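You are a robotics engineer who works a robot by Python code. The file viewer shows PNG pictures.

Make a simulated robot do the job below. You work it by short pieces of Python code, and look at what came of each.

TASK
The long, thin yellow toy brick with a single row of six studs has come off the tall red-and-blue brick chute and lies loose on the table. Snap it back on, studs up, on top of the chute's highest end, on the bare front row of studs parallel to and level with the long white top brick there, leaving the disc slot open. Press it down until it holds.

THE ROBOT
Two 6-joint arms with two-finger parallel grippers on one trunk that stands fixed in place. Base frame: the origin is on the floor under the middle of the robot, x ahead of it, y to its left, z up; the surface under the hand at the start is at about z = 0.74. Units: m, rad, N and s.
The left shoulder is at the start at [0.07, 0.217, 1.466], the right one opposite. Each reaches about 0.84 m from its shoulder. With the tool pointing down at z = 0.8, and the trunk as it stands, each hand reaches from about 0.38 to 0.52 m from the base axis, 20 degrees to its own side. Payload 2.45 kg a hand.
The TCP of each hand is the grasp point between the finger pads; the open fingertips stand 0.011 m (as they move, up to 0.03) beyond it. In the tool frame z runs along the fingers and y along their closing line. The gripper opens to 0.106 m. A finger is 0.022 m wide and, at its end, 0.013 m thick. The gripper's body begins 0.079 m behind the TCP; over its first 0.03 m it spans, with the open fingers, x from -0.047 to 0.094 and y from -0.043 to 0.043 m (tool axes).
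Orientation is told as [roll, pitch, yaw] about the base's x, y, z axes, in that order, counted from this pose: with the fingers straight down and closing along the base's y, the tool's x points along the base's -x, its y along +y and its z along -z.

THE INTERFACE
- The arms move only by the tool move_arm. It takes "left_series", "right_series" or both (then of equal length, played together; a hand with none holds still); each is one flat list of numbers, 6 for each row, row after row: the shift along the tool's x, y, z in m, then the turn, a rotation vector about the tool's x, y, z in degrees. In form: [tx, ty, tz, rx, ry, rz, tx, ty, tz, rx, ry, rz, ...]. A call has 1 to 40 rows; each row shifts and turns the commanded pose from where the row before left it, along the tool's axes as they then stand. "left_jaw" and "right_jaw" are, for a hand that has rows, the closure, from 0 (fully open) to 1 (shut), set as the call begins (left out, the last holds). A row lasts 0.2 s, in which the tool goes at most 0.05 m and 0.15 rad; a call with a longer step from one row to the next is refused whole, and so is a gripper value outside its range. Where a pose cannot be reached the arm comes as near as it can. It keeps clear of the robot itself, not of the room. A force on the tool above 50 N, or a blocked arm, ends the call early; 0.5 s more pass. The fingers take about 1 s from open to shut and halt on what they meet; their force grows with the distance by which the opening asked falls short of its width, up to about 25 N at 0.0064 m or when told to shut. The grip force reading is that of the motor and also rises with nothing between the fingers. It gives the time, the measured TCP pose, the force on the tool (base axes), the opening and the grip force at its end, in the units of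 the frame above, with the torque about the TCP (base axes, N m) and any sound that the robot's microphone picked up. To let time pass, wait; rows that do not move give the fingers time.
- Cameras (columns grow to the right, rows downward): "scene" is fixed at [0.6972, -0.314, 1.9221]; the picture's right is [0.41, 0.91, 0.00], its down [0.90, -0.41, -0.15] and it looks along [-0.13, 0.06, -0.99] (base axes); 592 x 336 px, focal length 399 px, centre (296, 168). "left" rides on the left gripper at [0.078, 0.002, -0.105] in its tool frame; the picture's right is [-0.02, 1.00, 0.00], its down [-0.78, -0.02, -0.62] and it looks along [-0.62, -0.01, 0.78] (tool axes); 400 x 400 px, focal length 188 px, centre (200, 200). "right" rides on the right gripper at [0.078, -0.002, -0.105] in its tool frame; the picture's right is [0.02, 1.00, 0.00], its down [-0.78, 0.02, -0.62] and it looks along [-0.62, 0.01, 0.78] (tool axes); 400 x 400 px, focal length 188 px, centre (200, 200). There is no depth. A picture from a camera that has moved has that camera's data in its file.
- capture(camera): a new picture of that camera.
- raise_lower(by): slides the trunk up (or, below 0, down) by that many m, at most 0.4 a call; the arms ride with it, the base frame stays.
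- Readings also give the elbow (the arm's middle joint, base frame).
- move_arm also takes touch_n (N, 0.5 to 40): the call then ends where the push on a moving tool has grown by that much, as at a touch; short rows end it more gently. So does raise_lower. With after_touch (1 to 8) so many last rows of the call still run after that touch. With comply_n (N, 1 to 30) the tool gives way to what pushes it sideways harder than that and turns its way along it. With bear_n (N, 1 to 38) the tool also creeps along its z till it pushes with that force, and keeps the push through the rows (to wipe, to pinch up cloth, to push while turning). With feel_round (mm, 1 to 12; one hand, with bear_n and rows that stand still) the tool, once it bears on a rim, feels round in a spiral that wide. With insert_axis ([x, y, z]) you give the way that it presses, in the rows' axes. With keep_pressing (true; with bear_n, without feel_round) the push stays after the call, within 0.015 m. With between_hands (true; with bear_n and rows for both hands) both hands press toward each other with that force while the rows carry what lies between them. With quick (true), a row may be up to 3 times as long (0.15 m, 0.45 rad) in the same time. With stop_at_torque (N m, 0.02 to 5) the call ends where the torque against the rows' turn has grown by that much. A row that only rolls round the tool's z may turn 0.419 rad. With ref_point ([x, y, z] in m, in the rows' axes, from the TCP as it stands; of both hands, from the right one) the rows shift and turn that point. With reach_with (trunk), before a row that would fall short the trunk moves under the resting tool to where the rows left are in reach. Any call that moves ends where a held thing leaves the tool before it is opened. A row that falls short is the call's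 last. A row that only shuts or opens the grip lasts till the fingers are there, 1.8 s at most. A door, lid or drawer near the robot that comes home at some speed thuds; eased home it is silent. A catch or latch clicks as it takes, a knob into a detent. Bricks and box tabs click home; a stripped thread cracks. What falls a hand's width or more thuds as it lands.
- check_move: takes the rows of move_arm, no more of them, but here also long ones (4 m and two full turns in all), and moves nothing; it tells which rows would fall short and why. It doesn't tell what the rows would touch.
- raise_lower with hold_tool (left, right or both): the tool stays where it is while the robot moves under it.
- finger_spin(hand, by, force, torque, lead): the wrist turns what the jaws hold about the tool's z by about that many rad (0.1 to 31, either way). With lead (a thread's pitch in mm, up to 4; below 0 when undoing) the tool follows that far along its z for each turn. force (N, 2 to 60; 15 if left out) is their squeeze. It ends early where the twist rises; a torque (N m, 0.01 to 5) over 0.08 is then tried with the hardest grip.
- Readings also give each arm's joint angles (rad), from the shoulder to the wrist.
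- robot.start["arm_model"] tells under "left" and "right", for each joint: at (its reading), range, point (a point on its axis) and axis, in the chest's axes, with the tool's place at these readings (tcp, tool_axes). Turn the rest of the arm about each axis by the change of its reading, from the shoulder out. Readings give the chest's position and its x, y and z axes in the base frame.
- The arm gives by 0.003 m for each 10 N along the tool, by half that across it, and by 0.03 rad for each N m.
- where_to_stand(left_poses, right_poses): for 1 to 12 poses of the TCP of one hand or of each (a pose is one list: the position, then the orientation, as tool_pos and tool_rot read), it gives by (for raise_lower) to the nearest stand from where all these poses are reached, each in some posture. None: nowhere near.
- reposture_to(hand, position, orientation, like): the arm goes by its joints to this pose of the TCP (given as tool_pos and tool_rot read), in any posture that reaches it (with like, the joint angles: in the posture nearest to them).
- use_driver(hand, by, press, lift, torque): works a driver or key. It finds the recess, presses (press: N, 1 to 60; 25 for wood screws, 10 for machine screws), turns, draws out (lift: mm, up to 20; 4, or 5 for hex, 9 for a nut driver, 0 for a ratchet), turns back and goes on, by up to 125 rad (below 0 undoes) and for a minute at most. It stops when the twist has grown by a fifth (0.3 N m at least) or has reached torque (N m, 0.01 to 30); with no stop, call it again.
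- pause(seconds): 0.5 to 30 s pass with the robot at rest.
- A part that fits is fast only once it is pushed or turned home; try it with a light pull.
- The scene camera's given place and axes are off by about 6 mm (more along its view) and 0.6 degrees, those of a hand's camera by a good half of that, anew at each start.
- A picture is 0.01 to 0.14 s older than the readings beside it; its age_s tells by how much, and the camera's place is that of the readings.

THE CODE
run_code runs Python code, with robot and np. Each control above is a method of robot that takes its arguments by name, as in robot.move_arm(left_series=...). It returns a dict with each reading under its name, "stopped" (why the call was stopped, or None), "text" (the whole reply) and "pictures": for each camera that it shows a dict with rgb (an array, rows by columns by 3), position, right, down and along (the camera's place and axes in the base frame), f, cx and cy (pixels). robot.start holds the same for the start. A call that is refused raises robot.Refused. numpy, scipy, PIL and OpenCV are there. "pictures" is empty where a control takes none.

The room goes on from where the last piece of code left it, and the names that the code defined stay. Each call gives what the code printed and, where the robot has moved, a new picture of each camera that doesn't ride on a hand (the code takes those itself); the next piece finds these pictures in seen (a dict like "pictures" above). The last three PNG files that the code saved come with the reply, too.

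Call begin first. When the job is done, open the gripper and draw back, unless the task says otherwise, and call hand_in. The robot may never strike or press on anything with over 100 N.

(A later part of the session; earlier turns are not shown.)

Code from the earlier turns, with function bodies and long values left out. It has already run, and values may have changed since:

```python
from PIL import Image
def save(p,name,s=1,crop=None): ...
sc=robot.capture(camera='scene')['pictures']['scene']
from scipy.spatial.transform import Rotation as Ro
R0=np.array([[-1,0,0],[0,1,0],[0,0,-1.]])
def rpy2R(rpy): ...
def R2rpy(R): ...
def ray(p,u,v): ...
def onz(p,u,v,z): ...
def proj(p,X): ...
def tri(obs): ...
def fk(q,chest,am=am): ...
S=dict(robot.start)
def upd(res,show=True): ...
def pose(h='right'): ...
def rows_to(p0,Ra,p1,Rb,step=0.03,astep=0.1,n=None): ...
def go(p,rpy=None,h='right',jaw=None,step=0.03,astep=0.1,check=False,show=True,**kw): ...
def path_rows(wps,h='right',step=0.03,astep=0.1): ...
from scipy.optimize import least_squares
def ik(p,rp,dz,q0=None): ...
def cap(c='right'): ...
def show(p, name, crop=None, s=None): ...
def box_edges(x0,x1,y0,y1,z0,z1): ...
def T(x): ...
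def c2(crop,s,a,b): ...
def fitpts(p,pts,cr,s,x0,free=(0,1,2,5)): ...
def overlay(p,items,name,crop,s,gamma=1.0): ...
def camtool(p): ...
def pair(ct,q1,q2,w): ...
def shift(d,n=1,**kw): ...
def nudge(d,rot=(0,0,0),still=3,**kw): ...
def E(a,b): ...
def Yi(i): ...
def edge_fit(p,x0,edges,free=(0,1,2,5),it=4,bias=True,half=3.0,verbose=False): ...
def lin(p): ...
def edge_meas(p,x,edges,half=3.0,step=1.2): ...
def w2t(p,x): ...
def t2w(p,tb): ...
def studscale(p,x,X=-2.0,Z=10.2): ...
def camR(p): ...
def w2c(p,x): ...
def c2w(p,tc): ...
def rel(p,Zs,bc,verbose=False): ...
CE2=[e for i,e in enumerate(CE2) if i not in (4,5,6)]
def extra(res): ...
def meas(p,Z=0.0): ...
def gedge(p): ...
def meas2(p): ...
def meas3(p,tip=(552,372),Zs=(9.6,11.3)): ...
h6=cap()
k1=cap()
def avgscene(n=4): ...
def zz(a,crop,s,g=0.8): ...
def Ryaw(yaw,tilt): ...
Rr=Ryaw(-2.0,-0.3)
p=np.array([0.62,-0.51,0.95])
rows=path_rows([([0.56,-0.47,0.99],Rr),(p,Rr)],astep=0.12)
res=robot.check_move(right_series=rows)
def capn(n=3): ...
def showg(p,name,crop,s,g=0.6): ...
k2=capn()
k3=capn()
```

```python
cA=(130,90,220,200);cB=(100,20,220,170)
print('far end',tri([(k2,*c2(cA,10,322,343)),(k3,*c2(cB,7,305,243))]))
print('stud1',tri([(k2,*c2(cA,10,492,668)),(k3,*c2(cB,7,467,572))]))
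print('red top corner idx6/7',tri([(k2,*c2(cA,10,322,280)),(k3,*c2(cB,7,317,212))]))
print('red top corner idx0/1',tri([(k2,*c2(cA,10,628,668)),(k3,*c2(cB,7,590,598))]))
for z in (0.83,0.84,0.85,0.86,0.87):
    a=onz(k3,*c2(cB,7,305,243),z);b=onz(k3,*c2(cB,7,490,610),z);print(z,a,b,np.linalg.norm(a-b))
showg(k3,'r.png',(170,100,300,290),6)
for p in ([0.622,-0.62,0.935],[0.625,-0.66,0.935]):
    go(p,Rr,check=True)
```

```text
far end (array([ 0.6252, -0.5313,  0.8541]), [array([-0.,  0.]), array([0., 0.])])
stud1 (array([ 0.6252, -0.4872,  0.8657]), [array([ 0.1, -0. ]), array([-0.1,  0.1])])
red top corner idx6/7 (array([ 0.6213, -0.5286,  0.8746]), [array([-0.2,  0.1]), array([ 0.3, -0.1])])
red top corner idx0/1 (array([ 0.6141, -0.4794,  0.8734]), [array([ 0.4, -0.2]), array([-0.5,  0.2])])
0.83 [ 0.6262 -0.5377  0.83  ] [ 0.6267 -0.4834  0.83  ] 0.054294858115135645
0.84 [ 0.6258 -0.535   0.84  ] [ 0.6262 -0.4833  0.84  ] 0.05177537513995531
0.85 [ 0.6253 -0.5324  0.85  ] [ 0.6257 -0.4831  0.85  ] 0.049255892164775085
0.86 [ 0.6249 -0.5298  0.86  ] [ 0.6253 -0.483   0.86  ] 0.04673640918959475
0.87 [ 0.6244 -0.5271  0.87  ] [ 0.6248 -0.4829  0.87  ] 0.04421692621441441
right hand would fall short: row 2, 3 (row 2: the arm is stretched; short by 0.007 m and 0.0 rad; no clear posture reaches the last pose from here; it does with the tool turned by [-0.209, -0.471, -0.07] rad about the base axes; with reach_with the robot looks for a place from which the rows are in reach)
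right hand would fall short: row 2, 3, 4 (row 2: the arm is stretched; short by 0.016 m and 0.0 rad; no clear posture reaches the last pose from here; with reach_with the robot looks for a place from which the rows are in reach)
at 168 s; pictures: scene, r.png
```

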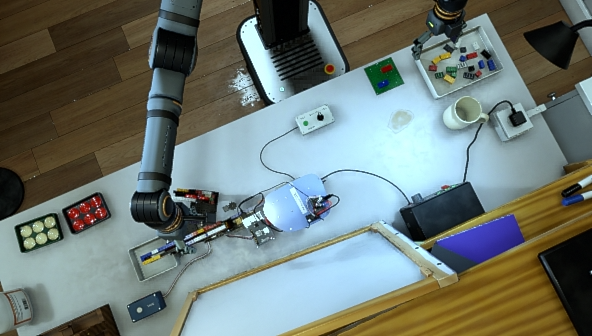

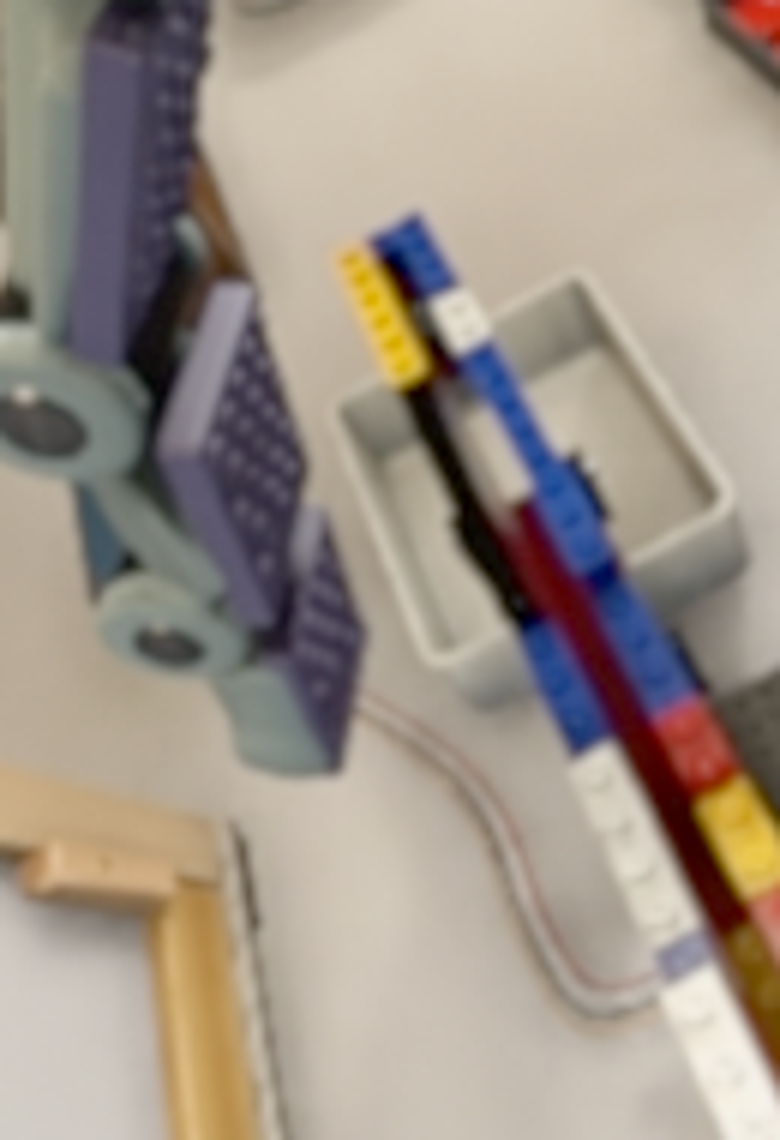

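```python
import time
def onx(p,u,v,x):
    o,d=ray(p,u,v);return o+d*(x-o[0])/d[0]
showg(k2,'r.png',(170,150,270,280),8,0.6)
l=robot.capture(camera='left')['pictures']['left'];show(l,'l.png',s=2.5)
R3=Ryaw(-2.0,-0.3)
R4=Ro.from_euler('x',-0.35).as_matrix()@Ryaw(-2.0,-0.35)
p=np.array([0.635,-0.63,0.93]);print('cam',p+R4@[0.078,0,-0.105],R4[:,2]);res=go(p,R4,check=True)
```

```text
cam [ 0.6295 -0.5257  1.0088] [ 0.3429 -0.3221 -0.8824]
every row is in reach
at 168 s; pictures: scene, r.png, l.png
```

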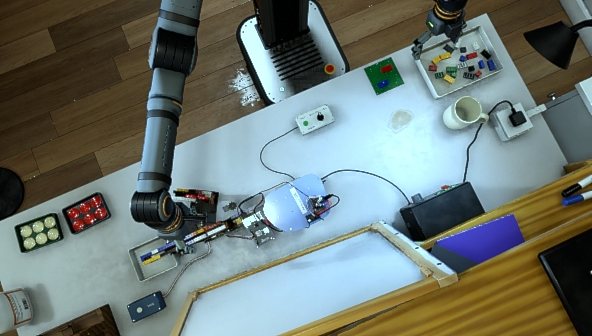

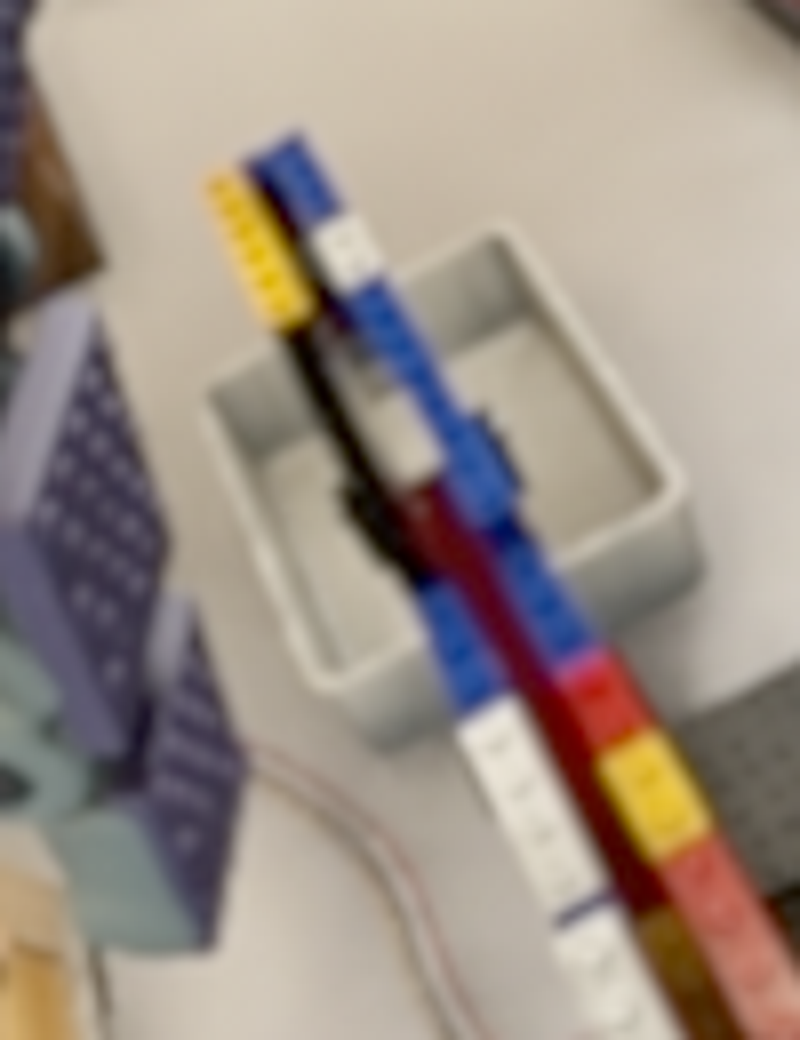

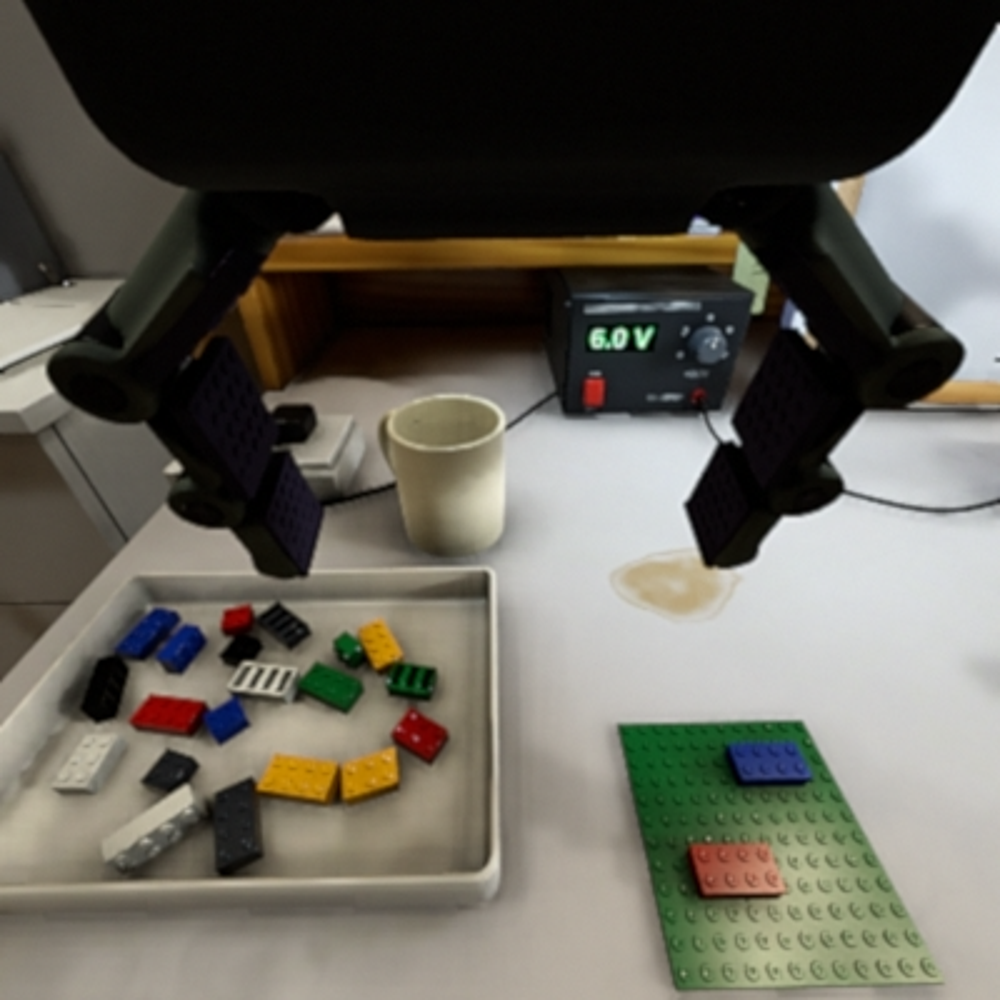

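```python
go([0.628,-0.63,0.935],R4,step=0.01);upd(robot.pause(seconds=0.6))
k4=capn();print(k4['position']);showg(k4,'r.png',(0,0,400,400),2.5,0.7);showg(k4,'r2.png',(130,20,290,230),5,0.5)
```

```text
t 169.9 stop None pos [0.6284, -0.6287, 0.9348] rot [0.458, -0.171, -1.977] F [0.3, 0.4, 0.2] T [-0.02, -0.01, -0.03] w 0.0636 gf 0.1 {}
t 170.5 stop None pos [0.6284, -0.6286, 0.9346] rot [0.456, -0.172, -1.979] F [0.6, 0.0, 0.3] T [-0.01, -0.01, 0.01] w 0.0636 gf 0.0 {}
[ 0.6214 -0.5263  1.0126]
at 171 s; pictures: scene, r.png, r2.png
```

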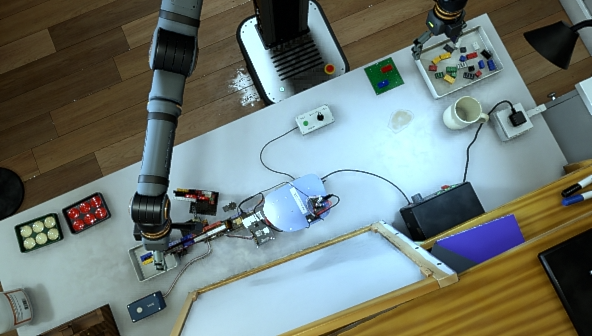

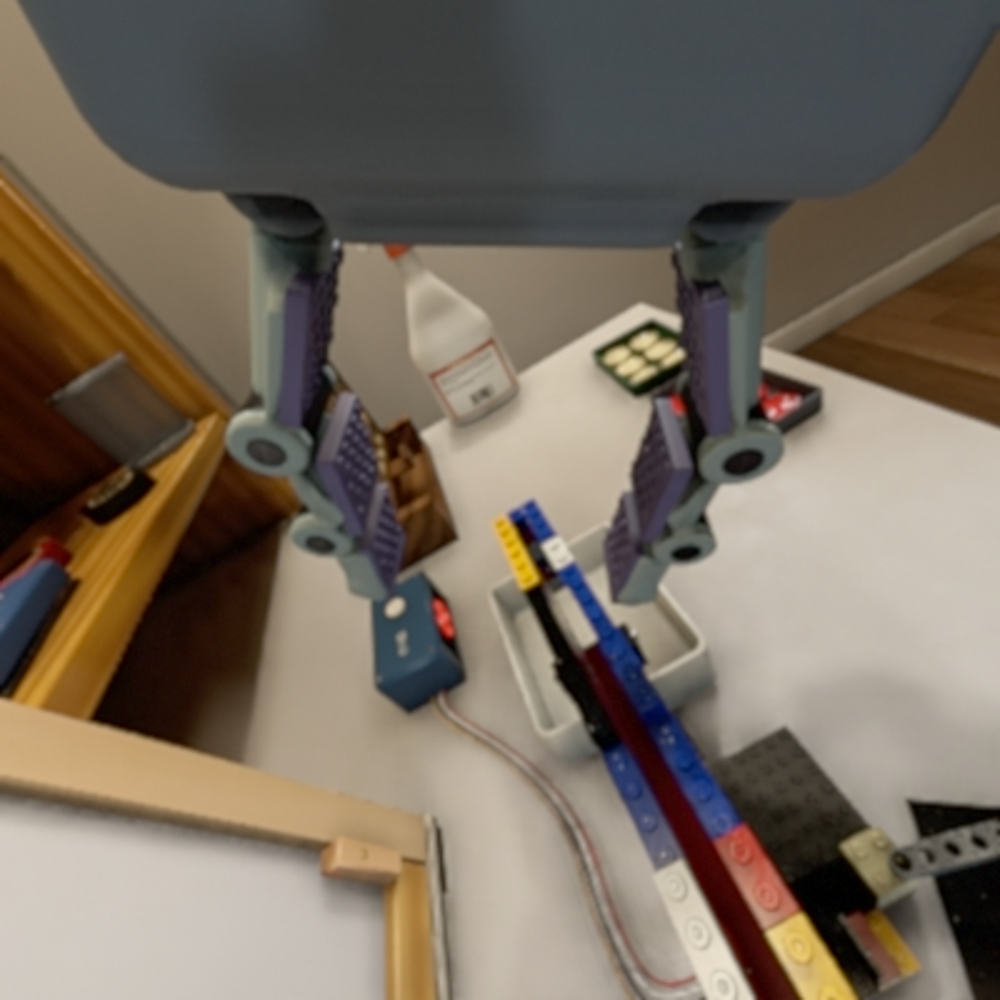

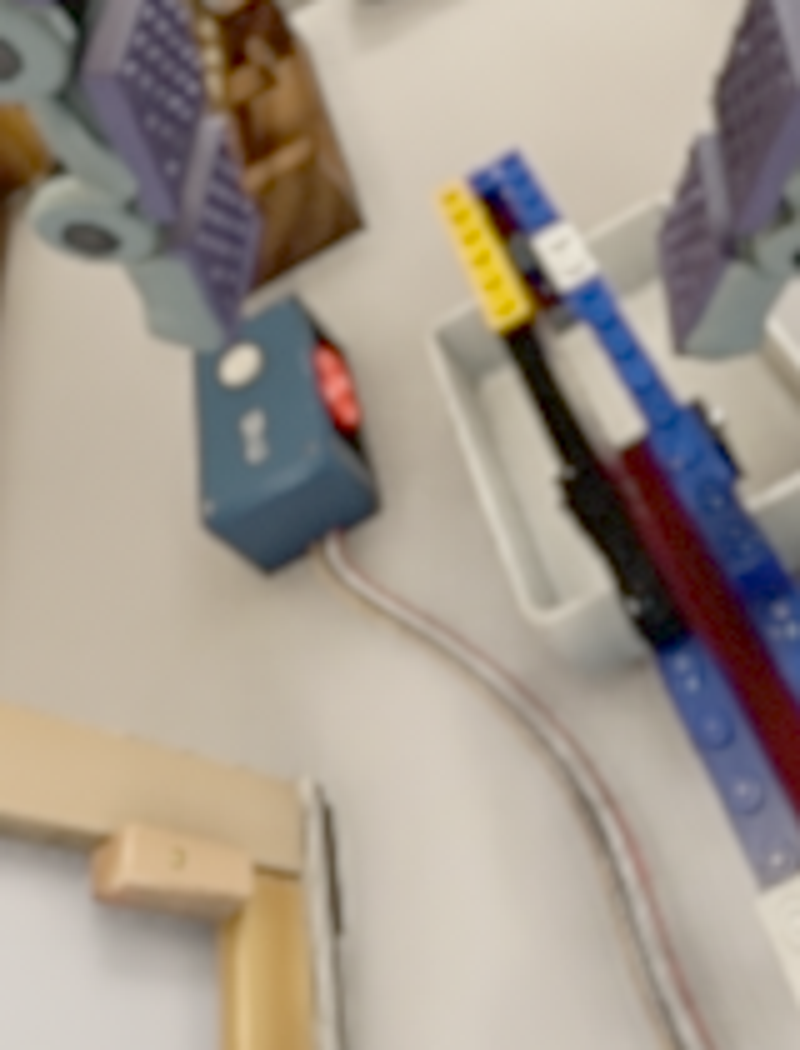

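```python
cC=(130,20,290,230);cD=(170,100,300,290);cE=(170,150,270,280)
def t3(q2,q3,q4): return tri([(k2,*c2(cE,8,*q2)),(k3,*c2(cD,6,*q3)),(k4,*c2(cC,5,*q4))])
print('ramp end',t3((422,487),(520,505),(632,446)))
print('far blue corner',t3((297,130),(415,213),(517,150)))
print('yellow near end',t3((298,325),(412,385),(514,328)))
print('white1x4 far end',t3((488,708),(592,752),(785,885)))
print('tray back-near rim',t3((325,688),(440,668),(540,622)))
print('tray back-far rim',t3((200,395),(335,410),(430,332)))
print('tray front-far rim',tri([(k2,*c2(cE,8,502,222)),(k3,*c2(cD,6,580,272))]))
print('tray front-near rim',tri([(k2,*c2(cE,8,688,490)),(k3,*c2(cD,6,735,500))]))
full=(0,0,400,400)
for nm,q in dict(a=(617,723),b=(803,721),c=(942,982),d=(675,990)).items(): print('plate',nm,onz(l,*c2(full,2.5,*q),0.742))
for nm,q in dict(blue1=(728,744),blue2=(811,775),red1=(688,843),red2=(785,895)).items(): print(nm,onz(l,*c2(full,2.5,*q),0.752))
for nm,q in dict(w1=(103,845),w2=(188,785)).items(): print(nm,onz(l,*c2(full,2.5,*q),0.755))
show(l,'l.png',(0,0,170,130),7)
```

```text
ramp end (array([ 0.6276, -0.6529,  0.8266]), [array([0.1, 0. ]), array([ 0.2, -0.3]), array([-0.3,  0.4])])
far blue corner (array([ 0.6161, -0.6772,  0.8977]), [array([ 0.4, -0.3]), array([ 0.1, -0.7]), array([-0.7,  1.3])])
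yellow near end (array([ 0.6327, -0.6429,  0.8887]), [array([ 1., -0.]), array([ 0.1, -0.5]), array([-1.6,  0.8])])
white1x4 far end (array([ 0.6327, -0.5579,  0.884 ]), [array([ 0.7, -0.2]), array([ 0.7, -0.4]), array([-2.6,  1.2])])
tray back-near rim (array([ 0.6695, -0.6484,  0.7878]), [array([ 0. , -0.1]), array([0.6, 0.1]), array([-0.8,  0. ])])
tray back-far rim (array([ 0.6689, -0.7499,  0.793 ]), [array([0.1, 0.1]), array([ 0.6, -0.3]), array([-0.7,  0.2])])
tray front-far rim (array([ 0.5784, -0.744 ,  0.8002]), [array([ 0.1, -0. ]), array([-0.1,  0.1])])
tray front-near rim (array([ 0.5739, -0.6568,  0.7768]), [array([ 0.2, -0.1]), array([-0.2,  0.1])])
plate a [0.4433 0.1811 0.742 ]
plate b [0.4426 0.0838 0.742 ]
plate c [0.3467 0.0849 0.742 ]
plate d [0.3462 0.1812 0.742 ]
blue1 [0.4268 0.1324 0.752 ]
blue2 [0.4122 0.1002 0.752 ]
red1 [0.3871 0.1651 0.752 ]
red2 [0.3697 0.1336 0.752 ]
w1 [0.3894 0.4056 0.755 ]
w2 [0.4117 0.3824 0.755 ]
at 171 s; pictures: l.png
```

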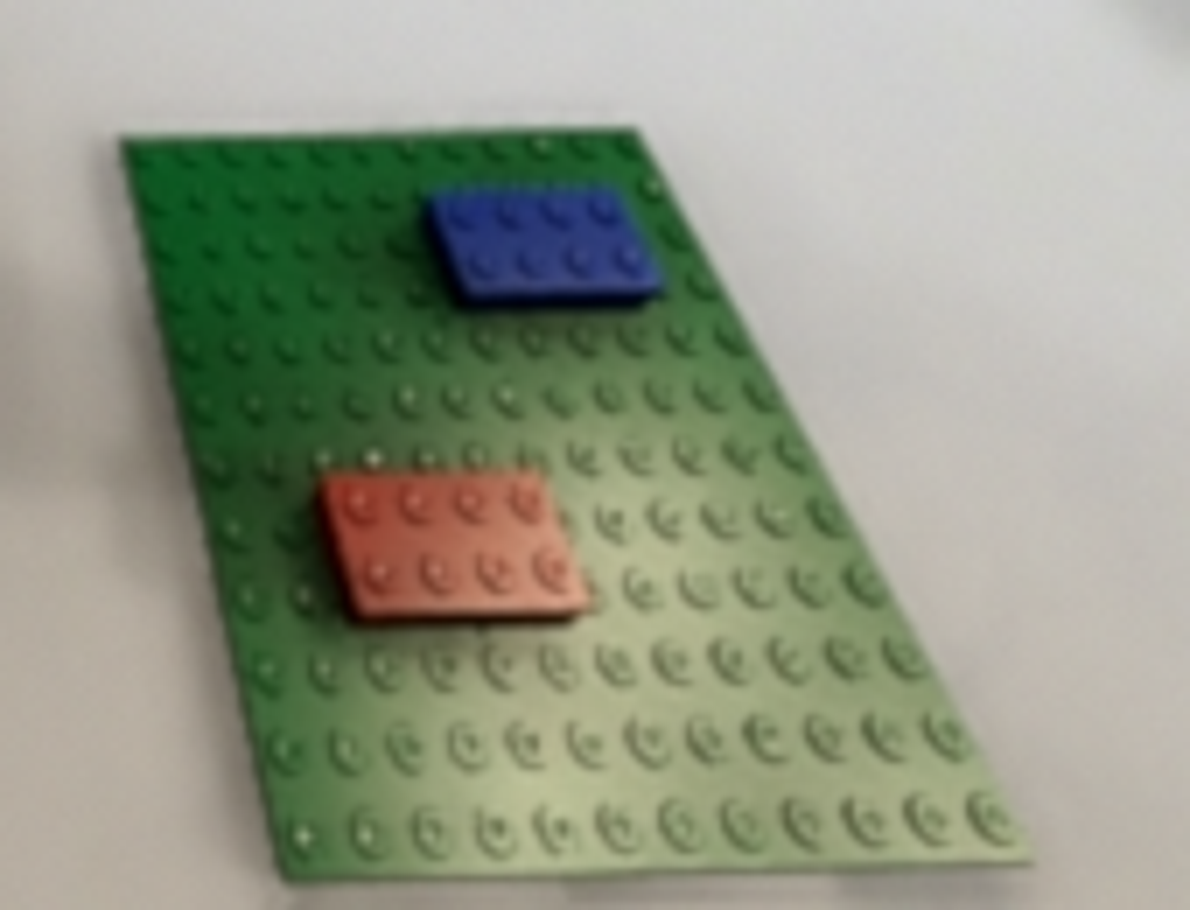

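```python
R5=Ryaw(-2.0,-0.3)
go([0.624,-0.55,0.935],R5,step=0.01);upd(robot.pause(seconds=0.6))
m1=capn();print(m1['position'])
t0=time.time()
robot.pause(seconds=30);upd(robot.pause(seconds=30));print(time.time()-t0)
m2=capn()
ims=[]
for p in (m1,m2):
    a=np.asarray(p['rgb'])/255
    ims.append(np.array(Image.fromarray((a**.6*255).astype('uint8')).crop((130,40,215,160)).rotate(180).resize((85*8,120*8),Image.BICUBIC)))
Image.fromarray(np.hstack(ims)).save('r.png')
```

```text
t 172.7 stop None pos [0.6226, -0.5503, 0.9333] rot [0.276, 0.124, -1.98] F [-0.3, -0.1, 0.7] T [-0.01, -0.03, 0.01] w 0.0636 gf 0.1 {}
t 173.3 stop None pos [0.6225, -0.5503, 0.9334] rot [0.274, 0.126, -1.98] F [0.3, -0.2, 0.3] T [0.01, 0.01, -0.02] w 0.0636 gf 0.0 {}
[ 0.6207 -0.4789  1.0421]
t 233.3 stop None pos [0.6225, -0.5503, 0.9334] rot [0.274, 0.126, -1.98] F [0.3, -0.5, -0.9] T [-0.03, 0.05, -0.03] w 0.0636 gf 0.0 {}
30.237241506576538
at 233 s; pictures: scene, r.png
```

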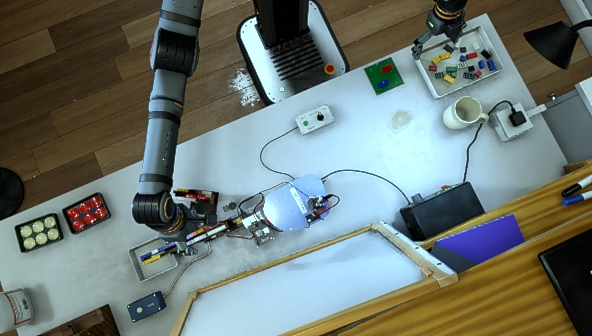

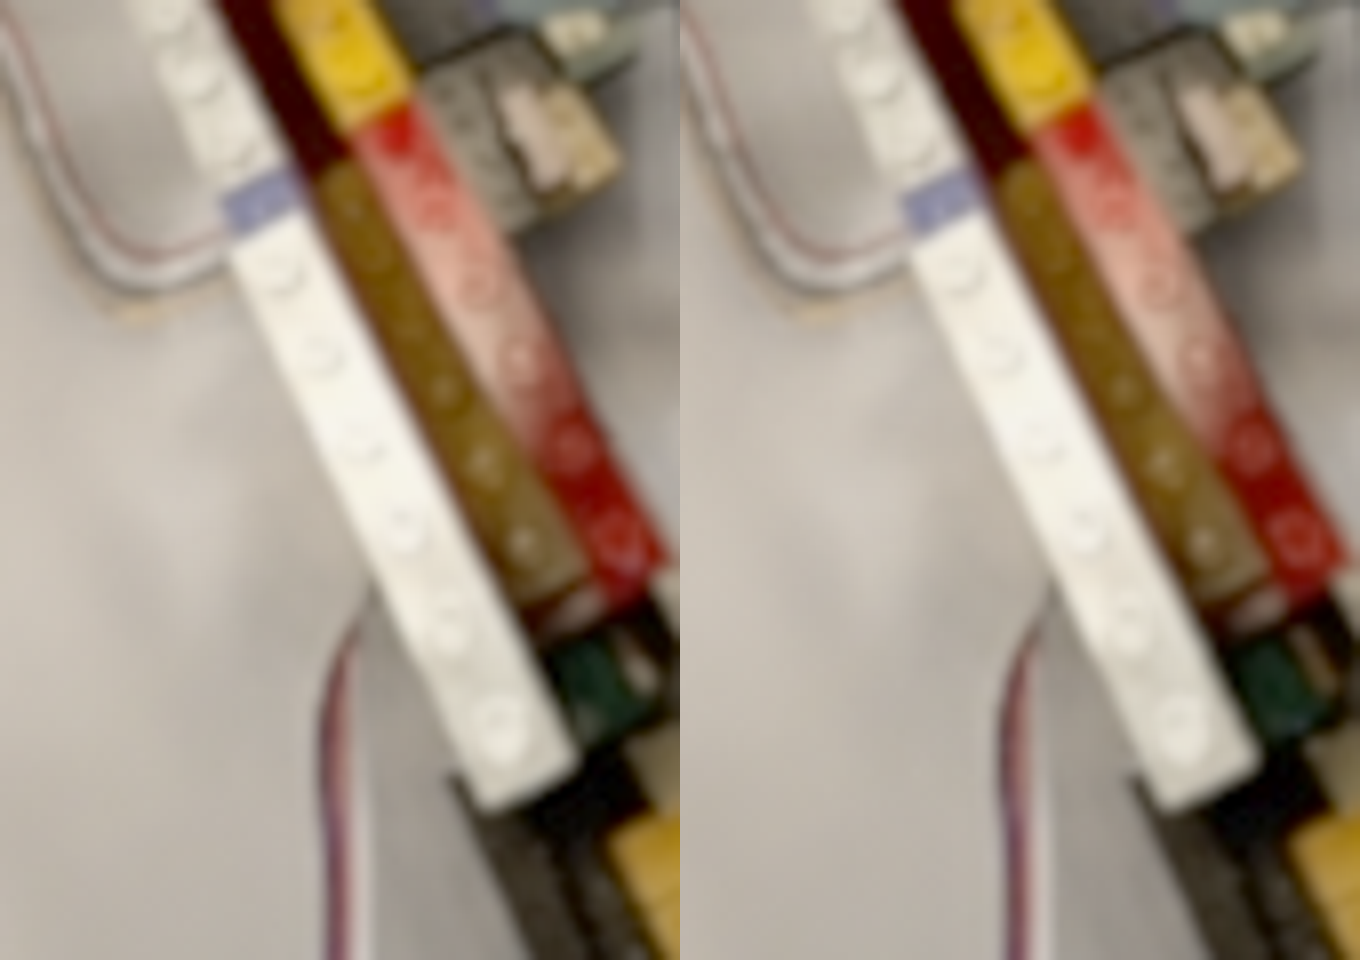

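```python
def corr(p,m):
    Rc=camR(p);Rn=Rc@Ro.from_rotvec(m[3:]).as_matrix();q=dict(p)
    q['position']=np.array(p['position'])+Rc@m[:3];q['right'],q['down'],q['along']=Rn.T;return q
obs=[]
for M,q in [((20,12,9.6),(414,852)),((12,12,9.6),(498,812)),((20,-36,9.6),(200,372)),((20,-76,0),(78,115)),((12,-76,0),(138,76)),((4,-44,0),(323,277)),((-4,-44,0),(388,243)),((-4,-60,0),(314,118)),((4,-60,0),(251,153)),((-4,4,0),(626,666))]: obs.append((k2,M,c2(cA,10,*q)))
for M,q in [((20,12,9.6),(438,805)),((12,12,9.6),(509,764)),((20,-36,9.6),(215,312)),((12,-36,9.6),(270,284)),((20,-76,0),(107,59)),((12,-76,0),(154,27)),((4,-44,0),(317,210)),((-4,-44,0),(370,180)),((-4,-60,0),(302,67)),((4,-60,0),(252,96)),((-4,4,0),(588,597))]: obs.append((k3,M,c2(cB,7,*q)))
for M,q in [((20,-76,0),(653,872)),((12,-76,0),(683,858)),((4,-76,0),(713,842)),((-4,-76,0),(745,823)),((4,-60,0),(767,930)),((-4,-60,0),(803,910))]: obs.append((k4,M,c2(full,2.5,*q)))
# front views: points from the edge fit
for p in (h6,k1):
    xc=edge_fit(p,[0.613,-0.488,0.878,0,0.012,-0.003],CE2,free=(0,1,2,3,5))[0];t,Rr=T(xc);print(xc)
    for M in ((-4,4,-10),(-4,-76,-10),(-4,-28,-57),(-4,-140,-57),(-4,-140,-29)): obs.append((p,M,tuple(proj(p,t+Rr@np.array(M)/1000))))
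far=[(k2,c2(cE,8,297,130)),(k3,c2(cD,6,415,213)),(k4,c2(cC,5,517,150))]
def f(z):
    m=z[:6];t,Rr=T([z[6],z[7],z[8],0,0,z[9]]);out=[]
    for p,M,uv in obs: out+=list(proj(corr(p,m),t+Rr@np.array(M)/1000)-uv)
    for p,uv in far: out+=list(proj(corr(p,m),t+Rr@np.array([-0.004,z[10],0]))-uv)
    return np.r_[out,m[:3]/0.004,m[3:]/0.008]
so=least_squares(f,np.r_[np.zeros(6),0.613,-0.488,0.878,0,-0.22],x_scale=0.001);z=so.x;print(z,np.sqrt(np.mean(so.fun**2)))
MC=z[:6];XC=np.array([z[6],z[7],z[8],0,0,z[9]])
def inC(P): t,Rr=T(XC);return np.round(Rr.T@(P-t)*1000,1)
def t3c(q2,q3,q4): 
    P,e=tri([(corr(k2,MC),*c2(cE,8,*q2)),(corr(k3,MC),*c2(cD,6,*q3)),(corr(k4,MC),*c2(cC,5,*q4))]);return P,inC(P),e
print('ramp end',t3c((422,487),(520,505),(632,446)))
print('yellow near end',t3c((298,325),(412,385),(514,328)))
print('tray back-near rim',t3c((325,688),(440,668),(540,622)))
print('tray back-far rim',t3c((200,395),(335,410),(430,332)))
print('brick far end',inC(tri([(corr(k2,MC),*c2(cA,10,322,343)),(corr(k3,MC),*c2(cB,7,305,243))])[0]))
print('stud1',inC(tri([(corr(k2,MC),*c2(cA,10,492,668)),(corr(k3,MC),*c2(cB,7,467,572))])[0]))
for zz_ in (0.85,0.855,0.86,0.865): print(inC(onz(corr(k3,MC),*c2(cB,7,490,610),zz_)),inC(onz(corr(k3,MC),*c2(cB,7,305,243),zz_)))
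```

```text
[ 0.6131 -0.4879  0.8777  0.0012  0.012   0.004 ]
[ 0.6119 -0.4879  0.8794  0.0092  0.012   0.0071]
[ 0.0002  0.0033  0.0021  0.0013  0.0045 -0.0078  0.6159 -0.4874  0.8793  0.0142 -0.2193] 0.599474651496042
ramp end (array([ 0.6275, -0.6592,  0.8239]), array([   9.2, -171.9,  -55.3]), [array([-0.2,  0.1]), array([ 0.1, -0.1]), array([ 0.2, -0. ])])
yellow near end (array([ 0.633 , -0.6523,  0.8838]), array([  14.8, -165.1,    4.5]), [array([ 0.7, -0.1]), array([ 0. , -0.2]), array([-1. ,  0.5])])
tray back-near rim (array([ 0.67  , -0.6545,  0.784 ]), array([  51.8, -167.8,  -95.2]), [array([-0.2, -0.1]), array([0.5, 0.2]), array([-0.3, -0.2])])
tray back-far rim (array([ 0.6719, -0.7658,  0.7821]), array([  52.1, -279.1,  -97.2]), [array([-0.1,  0. ]), array([ 0.5, -0. ]), array([-0.4,  0. ])])
brick far end [  7.7 -47.7 -25. ]
stud1 [  8.   -3.6 -13.5]
[  8.3   0.4 -29.3] [  7.7 -48.9 -29.3]
[  8.1   0.5 -24.3] [  7.5 -47.5 -24.3]
[  7.9   0.6 -19.3] [  7.2 -46.2 -19.3]
[  7.6   0.6 -14.3] [  7.  -44.9 -14.3]
at 233 s; pictures: none, as the robot has not moved
```

```python
def Rcols(x,z): 
    x=np.array(x,float);z=np.array(z,float);return np.c_[x,np.cross(z,x),z]
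TH=np.radians(52)
RPK=Rcols([0,np.cos(TH),np.sin(TH)],[0,np.sin(TH),-np.cos(TH)])
def Rplate(phi):
    # plate axes (ex,ey,n) at the chute; phi = lean of the trailing edge from vertical
    ey=np.array([0,-np.sin(phi),-np.cos(phi)]);n=np.array([-1.,0,0]);return np.c_[np.cross(ey,n),ey,n]
tcp_pick=np.array([0.419,0.112,0.7435])+RPK[:,0]*0.011-RPK[:,2]*0.029
cornerA=np.array([0.443,0.181,0.741])
print(tcp_pick,R2rpy(RPK))
for dz in (-0.1,-0.2,-0.3):
    print('dz',dz)
    print(' pick',*ik(tcp_pick,RPK,dz,q0=[0.2,-0.2,0,1.2,-1,-1.0,1.0]))
    print(' above',*ik(tcp_pick+[0,-0.03,0.1],RPK,dz,q0=[0.2,-0.2,0,1.2,-1,-1.0,1.0]))
    for phi,Y,Z in ((8,0,30),(8,0,-17),(38,-30,-28),(38,-150,-46)):
        Rp=Rplate(np.radians(phi));tip=np.array([0.624,-0.4874+Y/1000,0.879+Z/1000])
        P=tip+Rp@(tcp_pick-cornerA);print(' ',phi,Y,Z,P,*ik(P,Rp@RPK,dz,q0=[0.3,0.5,0,1.3,0.5,-1.0,0.5]))
print(S['right_joint angles'])
print(robot.where_to_stand(right_poses=[list(tcp_pick)+list(R2rpy(RPK))])['text'])
```

```text
[0.419  0.0959 0.77  ] [ 0.      0.9076 -1.5708]
dz -0.1
 pick [ 0.23 -0.26  0.    0.78  0.75 -1.09  1.24] 0.0 [ 0.16 -0.14  1.09]
 above [ 0.02 -0.29  0.    1.38  0.62 -1.43  1.48] 0.0 [ 0.11 -0.13  1.08]
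  8 0 30 [ 0.595  -0.4993  0.9966] [ 0.2   0.75  0.    1.41  0.69 -0.99 -0.14] 0.0 [ 0.14 -0.42  1.16]
  8 0 -17 [ 0.595  -0.4993  0.9496] [ 0.21  0.67  0.    1.29  0.65 -0.89 -0.22] 0.0 [ 0.15 -0.4   1.14]
  38 -30 -28 [ 0.595  -0.4839  0.9328] [ 0.16  0.42  0.    1.37 -0.2  -0.84 -0.07] 0.0 [ 0.14 -0.34  1.1 ]
  38 -150 -46 [ 0.595  -0.6039  0.9148] [ 0.31  0.59  0.    0.96  0.06 -0.56 -0.24] 0.0 [ 0.17 -0.38  1.14]
dz -0.2
 pick [ 0.03 -0.36  0.    1.34  0.55 -1.4   1.48] 0.0 [ 0.11 -0.11  0.99]
 above [-0.01 -0.4   0.    1.71  0.52 -1.69  1.63] 0.0017 [ 0.1  -0.1   0.99]
  8 0 30 [ 0.595  -0.4993  0.9966] [ 0.26  0.91  0.    1.57  0.8  -1.17 -0.04] 0.0 [ 0.15 -0.45  1.1 ]
  8 0 -17 [ 0.595  -0.4993  0.9496] [ 0.22  0.84  0.    1.51  0.74 -1.09 -0.08] 0.0 [ 0.14 -0.44  1.08]
  38 -30 -28 [ 0.595  -0.4839  0.9328] [ 0.17  0.55  0.    1.63 -0.04 -1.11 -0.12] 0.0 [ 0.14 -0.37  1.02]
  38 -150 -46 [ 0.595  -0.6039  0.9148] [ 0.23  0.75  0.    1.3   0.21 -0.83 -0.22] 0.0 [ 0.15 -0.42  1.06]
dz -0.3
 pick [ 0.04 -0.4   0.    1.61  0.57 -1.66  1.62] 0.0195 [ 0.11 -0.1   0.89]
 above [ 0.1  -0.4   0.    1.87  0.61 -1.92  1.83] 0.022 [ 0.13 -0.1   0.9 ]
  8 0 30 [ 0.595  -0.4993  0.9966] [ 0.45  0.99  0.    1.62  0.87 -1.39 -0.02] 0.0 [ 0.17 -0.47  1.03]
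  8 0 -17 [ 0.595  -0.4993  0.9496] [ 0.34  0.97  0.    1.61  0.85 -1.28 -0.02] 0.0 [ 0.15 -0.46  1.02]
  38 -30 -28 [ 0.595  -0.4839  0.9328] [ 0.27  0.68  0.    1.79  0.11 -1.35 -0.16] 0.0 [ 0.16 -0.4   0.95]
  38 -150 -46 [ 0.595  -0.6039  0.9148] [ 0.26  0.92  0.    1.49  0.37 -1.05 -0.21] 0.0 [ 0.14 -0.45  1.  ]
[0.866, 0.637, 0.0, 0.719, 0.534, -1.408, 1.525]
by: None
at 233 s; pictures: scene
```

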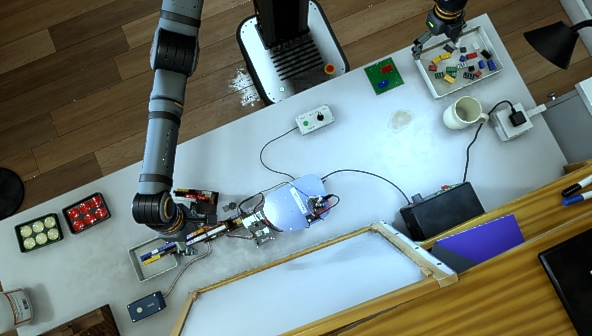

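```python
def wts(P,Rr,h='right'):
    return robot.where_to_stand(**{h+'_poses':[list(map(float,P))+list(map(float,R2rpy(Rr)))]})['text'].replace('by: ','')
for th in (52,60):
  for az in (90,70,45):
    Rz=Ro.from_euler('z',az-90,degrees=True).as_matrix();t=np.radians(th)
    Rk=Rz@Rcols([0,np.cos(t),np.sin(t)],[0,np.sin(t),-np.cos(t)])
    print(th,az,[(y,wts([0.419,y,0.77],Rk)) for y in (0.096,0.06,0.03,0.0,-0.04)],'x.48',[(y,wts([0.48,y,0.77],Rk)) for y in (0.096,0.06,0.03,0.0,-0.04)])
print('left vertical',[(y,wts([0.42,y,0.775],rpy2R([0,0,0]),'left')) for y in (0.15,0.12,0.08,0.05,0.02,0.0)])
```

```text
52 90 [(0.096, 'None'), (0.06, 'None'), (0.03, '0.1'), (0.0, '0.0'), (-0.04, '0.0')] x.48 [(0.096, 'None'), (0.06, 'None'), (0.03, '0.0'), (0.0, '-0.1'), (-0.04, '-0.1')]
52 70 [(0.096, 'None'), (0.06, 'None'), (0.03, 'None'), (0.0, '0.1'), (-0.04, '0.0')] x.48 [(0.096, 'None'), (0.06, 'None'), (0.03, '0.1'), (0.0, '0.0'), (-0.04, '-0.1')]
52 45 [(0.096, 'None'), (0.06, 'None'), (0.03, 'None'), (0.0, 'None'), (-0.04, '0.1')] x.48 [(0.096, 'None'), (0.06, 'None'), (0.03, 'None'), (0.0, 'None'), (-0.04, '0.1')]
60 90 [(0.096, 'None'), (0.06, 'None'), (0.03, '0.0'), (0.0, '-0.1'), (-0.04, '-0.1')] x.48 [(0.096, '-0.7'), (0.06, 'None'), (0.03, '-0.1'), (0.0, '-0.1'), (-0.04, '-0.1')]
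60 70 [(0.096, 'None'), (0.06, 'None'), (0.03, '0.1'), (0.0, '0.0'), (-0.04, '0.0')] x.48 [(0.096, 'None'), (0.06, 'None'), (0.03, 'None'), (0.0, '-0.1'), (-0.04, '-0.1')]
60 45 [(0.096, 'None'), (0.06, 'None'), (0.03, 'None'), (0.0, 'None'), (-0.04, '0.0')] x.48 [(0.096, 'None'), (0.06, 'None'), (0.03, 'None'), (0.0, '0.1'), (-0.04, '0.0')]
left vertical [(0.15, '0.1'), (0.12, 'None'), (0.08, 'None'), (0.05, 'None'), (0.02, 'None'), (0.0, 'None')]
at 233 s; pictures: scene
```

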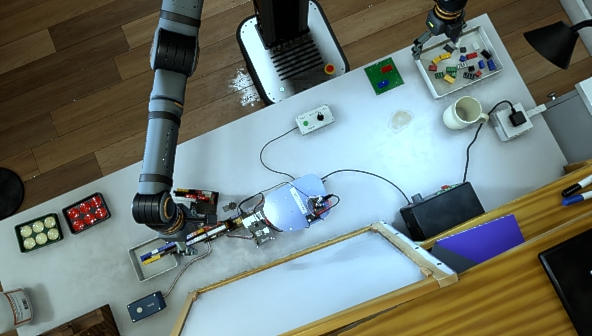

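```python
rows=path_rows([([0.58,-0.48,0.98],R5),([0.52,-0.42,0.98],[0,-0.3,0])],astep=0.12)
res=robot.check_move(right_series=rows);print(res['text'])
if 'every row' in res['text']:
    upd(robot.move_arm(right_series=rows))
    res=upd(robot.raise_lower(by=0.08));print(res['left_tool_pos'],res['trunk travel left (down, up)'])
for q in ((296,118),(328,105),(334,121),(302,134)): print('ctl box',onz(sc,*q,0.77))
def RL(th):
    t=np.radians(th);return Rcols([0,-np.cos(t),np.sin(t)],[0,-np.sin(t),-np.cos(t)])
for th in (35,40,45):
    print(th,[(y,wts([0.378,y,0.775],RL(th),'left')) for y in (0.16,0.1,0.07,0.05,0.03)],[(y,wts([0.42,y,0.775],RL(th),'left')) for y in (0.13,0.1,0.07,0.05,0.03)])
```

```text
every row is in reach
t 238.1 stop None pos [0.5199, -0.4187, 0.9786] rot [-0.007, -0.306, -0.002] F [0.0, 0.4, -0.1] T [-0.02, -0.01, -0.01] w 0.0636 gf 0.1 {}
t 239.6 stop None pos [0.5196, -0.4194, 1.0587] rot [-0.007, -0.306, -0.004] F [-0.8, -0.3, 0.5] T [0.02, -0.01, 0.03] w 0.0636 gf 0.0 {}
[0.4202, 0.2421, 0.9806] [-0.819, 0.121]
ctl box [ 0.4066 -0.182   0.77  ]
ctl box [ 0.4098 -0.0785  0.77  ]
ctl box [ 0.4616 -0.0831  0.77  ]
ctl box [ 0.4583 -0.186   0.77  ]
35 [(0.16, '-0.1'), (0.1, '0.0'), (0.07, '0.0'), (0.05, '0.0'), (0.03, '0.0')] [(0.13, '-0.1'), (0.1, '-0.1'), (0.07, '-0.1'), (0.05, '-0.1'), (0.03, '0.0')]
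40 [(0.16, '-0.1'), (0.1, '-0.1'), (0.07, '-0.1'), (0.05, '-0.1'), (0.03, '0.0')] [(0.13, '-0.1'), (0.1, '-0.1'), (0.07, '-0.1'), (0.05, '-0.1'), (0.03, '-0.1')]
45 [(0.16, '-0.1'), (0.1, '-0.1'), (0.07, '-0.1'), (0.05, '-0.1'), (0.03, '-0.1')] [(0.13, '-0.1'), (0.1, '-0.1'), (0.07, '-0.1'), (0.05, '-0.1'), (0.03, '-0.1')]
at 240 s; pictures: scene
```

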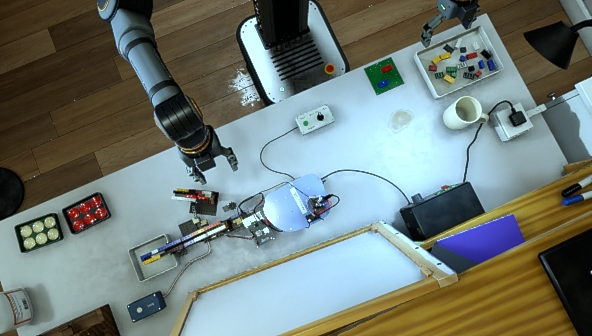

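```python
def updL(res):
    upd(res,False);print('t',res.get('time_s'),'stop',res.get('stopped'),'L pos',res.get('left_tool_pos'),'rot',res.get('left_tool_rot'),'F',res.get('left_mean force',res.get('left_contact_force')),'T',res.get('left_ft_torque'),'w',res.get('left_grip_width'),'gf',res.get('left_grip_force'));extra2(res);return res
def extra2(res):
    for ln in res['text'].split('\n'):
        if not ln.startswith(('time_s','left_','right_','right joints','left joints','trunk','chest')): print('   >>',ln)
extra=extra2
def mv(wps,h='right',jaw=None,step=0.03,astep=0.1,still=3,**kw):
    rows=path_rows(wps,h,step,astep)+[0.]*6*still
    chk=robot.check_move(**{h+'_series':rows})
    if 'every row' not in chk['text']:
        print('NOT MOVED:',chk['text']);return None
    a={h+'_series':rows}
    if jaw is not None: a[h+'_jaw']=jaw
    res=robot.move_arm(**a,**kw)
    if h=='left': return updL(res)
    upd(res);extra2(res);return res
RL35=RL(35)
r_=mv([([0.40,0.22,0.93],RL35),([0.378,0.17,0.83],RL35)],'left',jaw=0.65)
if r_:
    n1=cap('left');show(n1,'l.png',s=2.5)
```

```text
t 245.4 stop None L pos [0.3784, 0.1662, 0.8334] rot [-0.001, 0.608, 1.569] F [-0.05, -0.16, -0.52] T [0.01, 0.0, 0.01] w 0.0369 gf 0.1
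at 245 s; pictures: scene, l.png
```

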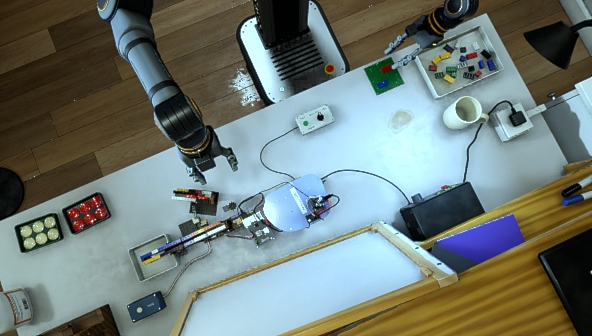

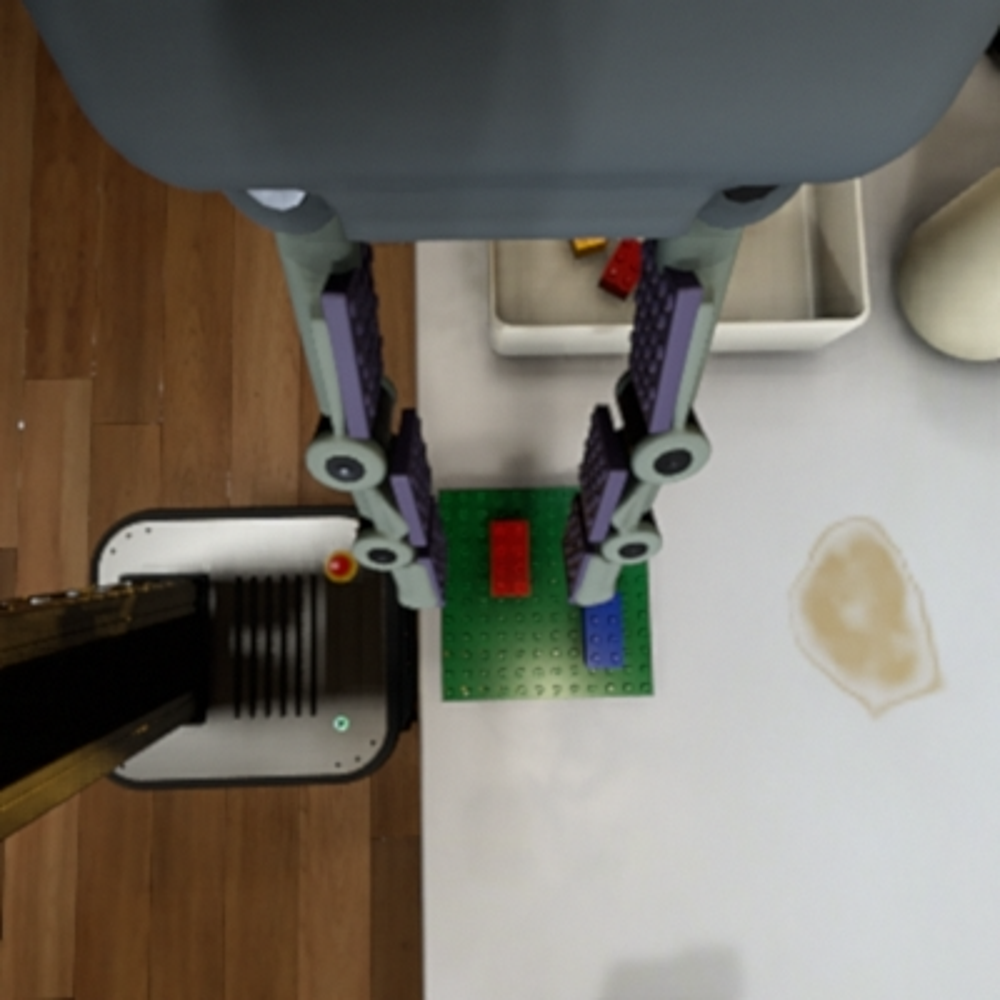

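```python
for nm,q in dict(d=(440,490),c=(444,699),b=(654,695)).items(): print('plate',nm,onz(n1,*c2(full,2.5,*q),0.743))
rc=[onz(n1,*c2(full,2.5,*q),0.7526) for q in ((491,521),(529,520),(530,597),(492,598))];print(rc,np.mean(rc,0))
print('finger mid',camtool(dict(n1,tp=np.array(S['left_tool_pos']),tr=np.array(S['left_tool_rot']))))
ctl=camtool(dict(n1,tp=np.array(S['left_tool_pos']),tr=np.array(S['left_tool_rot'])))
print(pair(ctl,c2(full,2.5,441,605),c2(full,2.5,571,603),0.0369+0.004))
print(tri([(n1,*c2(full,2.5,444,699)),(l,*c2(full,2.5,942,982))]),tri([(n1,*c2(full,2.5,492,598)),(l,*c2(full,2.5,785,893))]))
```

```text
plate d [0.3517 0.1824 0.743 ]
plate c [0.3524 0.0861 0.743 ]
plate b [0.4492 0.0856 0.743 ]
[array([0.3755, 0.1672, 0.7526]), array([0.3927, 0.1673, 0.7526]), array([0.3923, 0.133 , 0.7526]), array([0.3753, 0.1329, 0.7526])] [0.384  0.1501 0.7526]
finger mid {'position': array([ 0.0768,  0.0014, -0.1055]), 'right': array([-0.0219,  0.9997, -0.0011]), 'down': array([-0.7833, -0.0178, -0.6213]), 'along': array([-0.6212, -0.0127,  0.7836]), 'f': 187.6, 'cx': 200.0, 'cy': 200.0}
(array([0.0107, 0.0187, 0.0306]), array([ 0.0111, -0.0222,  0.0303]))
(array([0.3494, 0.0812, 0.7335]), [array([ 1.6, -1.4]), array([3.4, 2.6])]) (array([0.3737, 0.1304, 0.7435]), [array([ 1.3, -1. ]), array([2. , 1.9])])
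at 245 s; pictures: none, as the robot has not moved
```

```python
def nudgeH(h,d,rot=(0,0,0),still=3,n=1,jaw=None,**kw):
    p0,Ra=pose(h);rows=rows_to(p0,Ra,p0+np.array(d,float),Ro.from_rotvec(rot).as_matrix()@Ra,n=n)+[0.]*6*still
    a={h+'_series':rows}
    if jaw is not None: a[h+'_jaw']=jaw
    res=robot.move_arm(**a,**kw)
    if h=='left': return updL(res)
    upd(res);print('   mean',res.get('right_mean force'));extra2(res);return res
mv([([0.382,0.160,0.79],RL35)],'left',jaw=0.73,step=0.01)
n2=cap('left');show(n2,'l.png',(140,110,260,230),8)
res=nudgeH('left',[0,0,-0.022],n=15,still=0,touch_n=3)
updL(robot.pause(seconds=0.8))
n3=cap('left');show(n3,'l2.png',(140,110,260,230),8)
```

```text
t 247.1 stop None L pos [0.3817, 0.1634, 0.7894] rot [-0.001, 0.608, 1.569] F [0.21, -0.55, -0.61] T [-0.03, -0.01, -0.04] w 0.0288 gf 0.1
t 250.2 stop stopped in row 13 (left hand): the force on the tool changed by as much as was asked; the commanded pose now lies on the row's line, as far along as the tool got L pos [0.3815, 0.1643, 0.7732] rot [0.0, 0.609, 1.569] F [0.3, -0.4, 0.6] T [0.02, 0.0, -0.03] w 0.0288 gf 0.1
   >> stopped in row 13 (left hand): the force on the tool changed by as much as was asked; the commanded pose now lies on the row's line, as far along as the tool got
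t 251.0 stop None L pos [0.3817, 0.1637, 0.7736] rot [-0.002, 0.608, 1.568] F [0.32, -0.36, 0.77] T [-0.05, -0.07, 0.01] w 0.0288 gf 0.1
at 251 s; pictures: scene, l.png, l2.png
```

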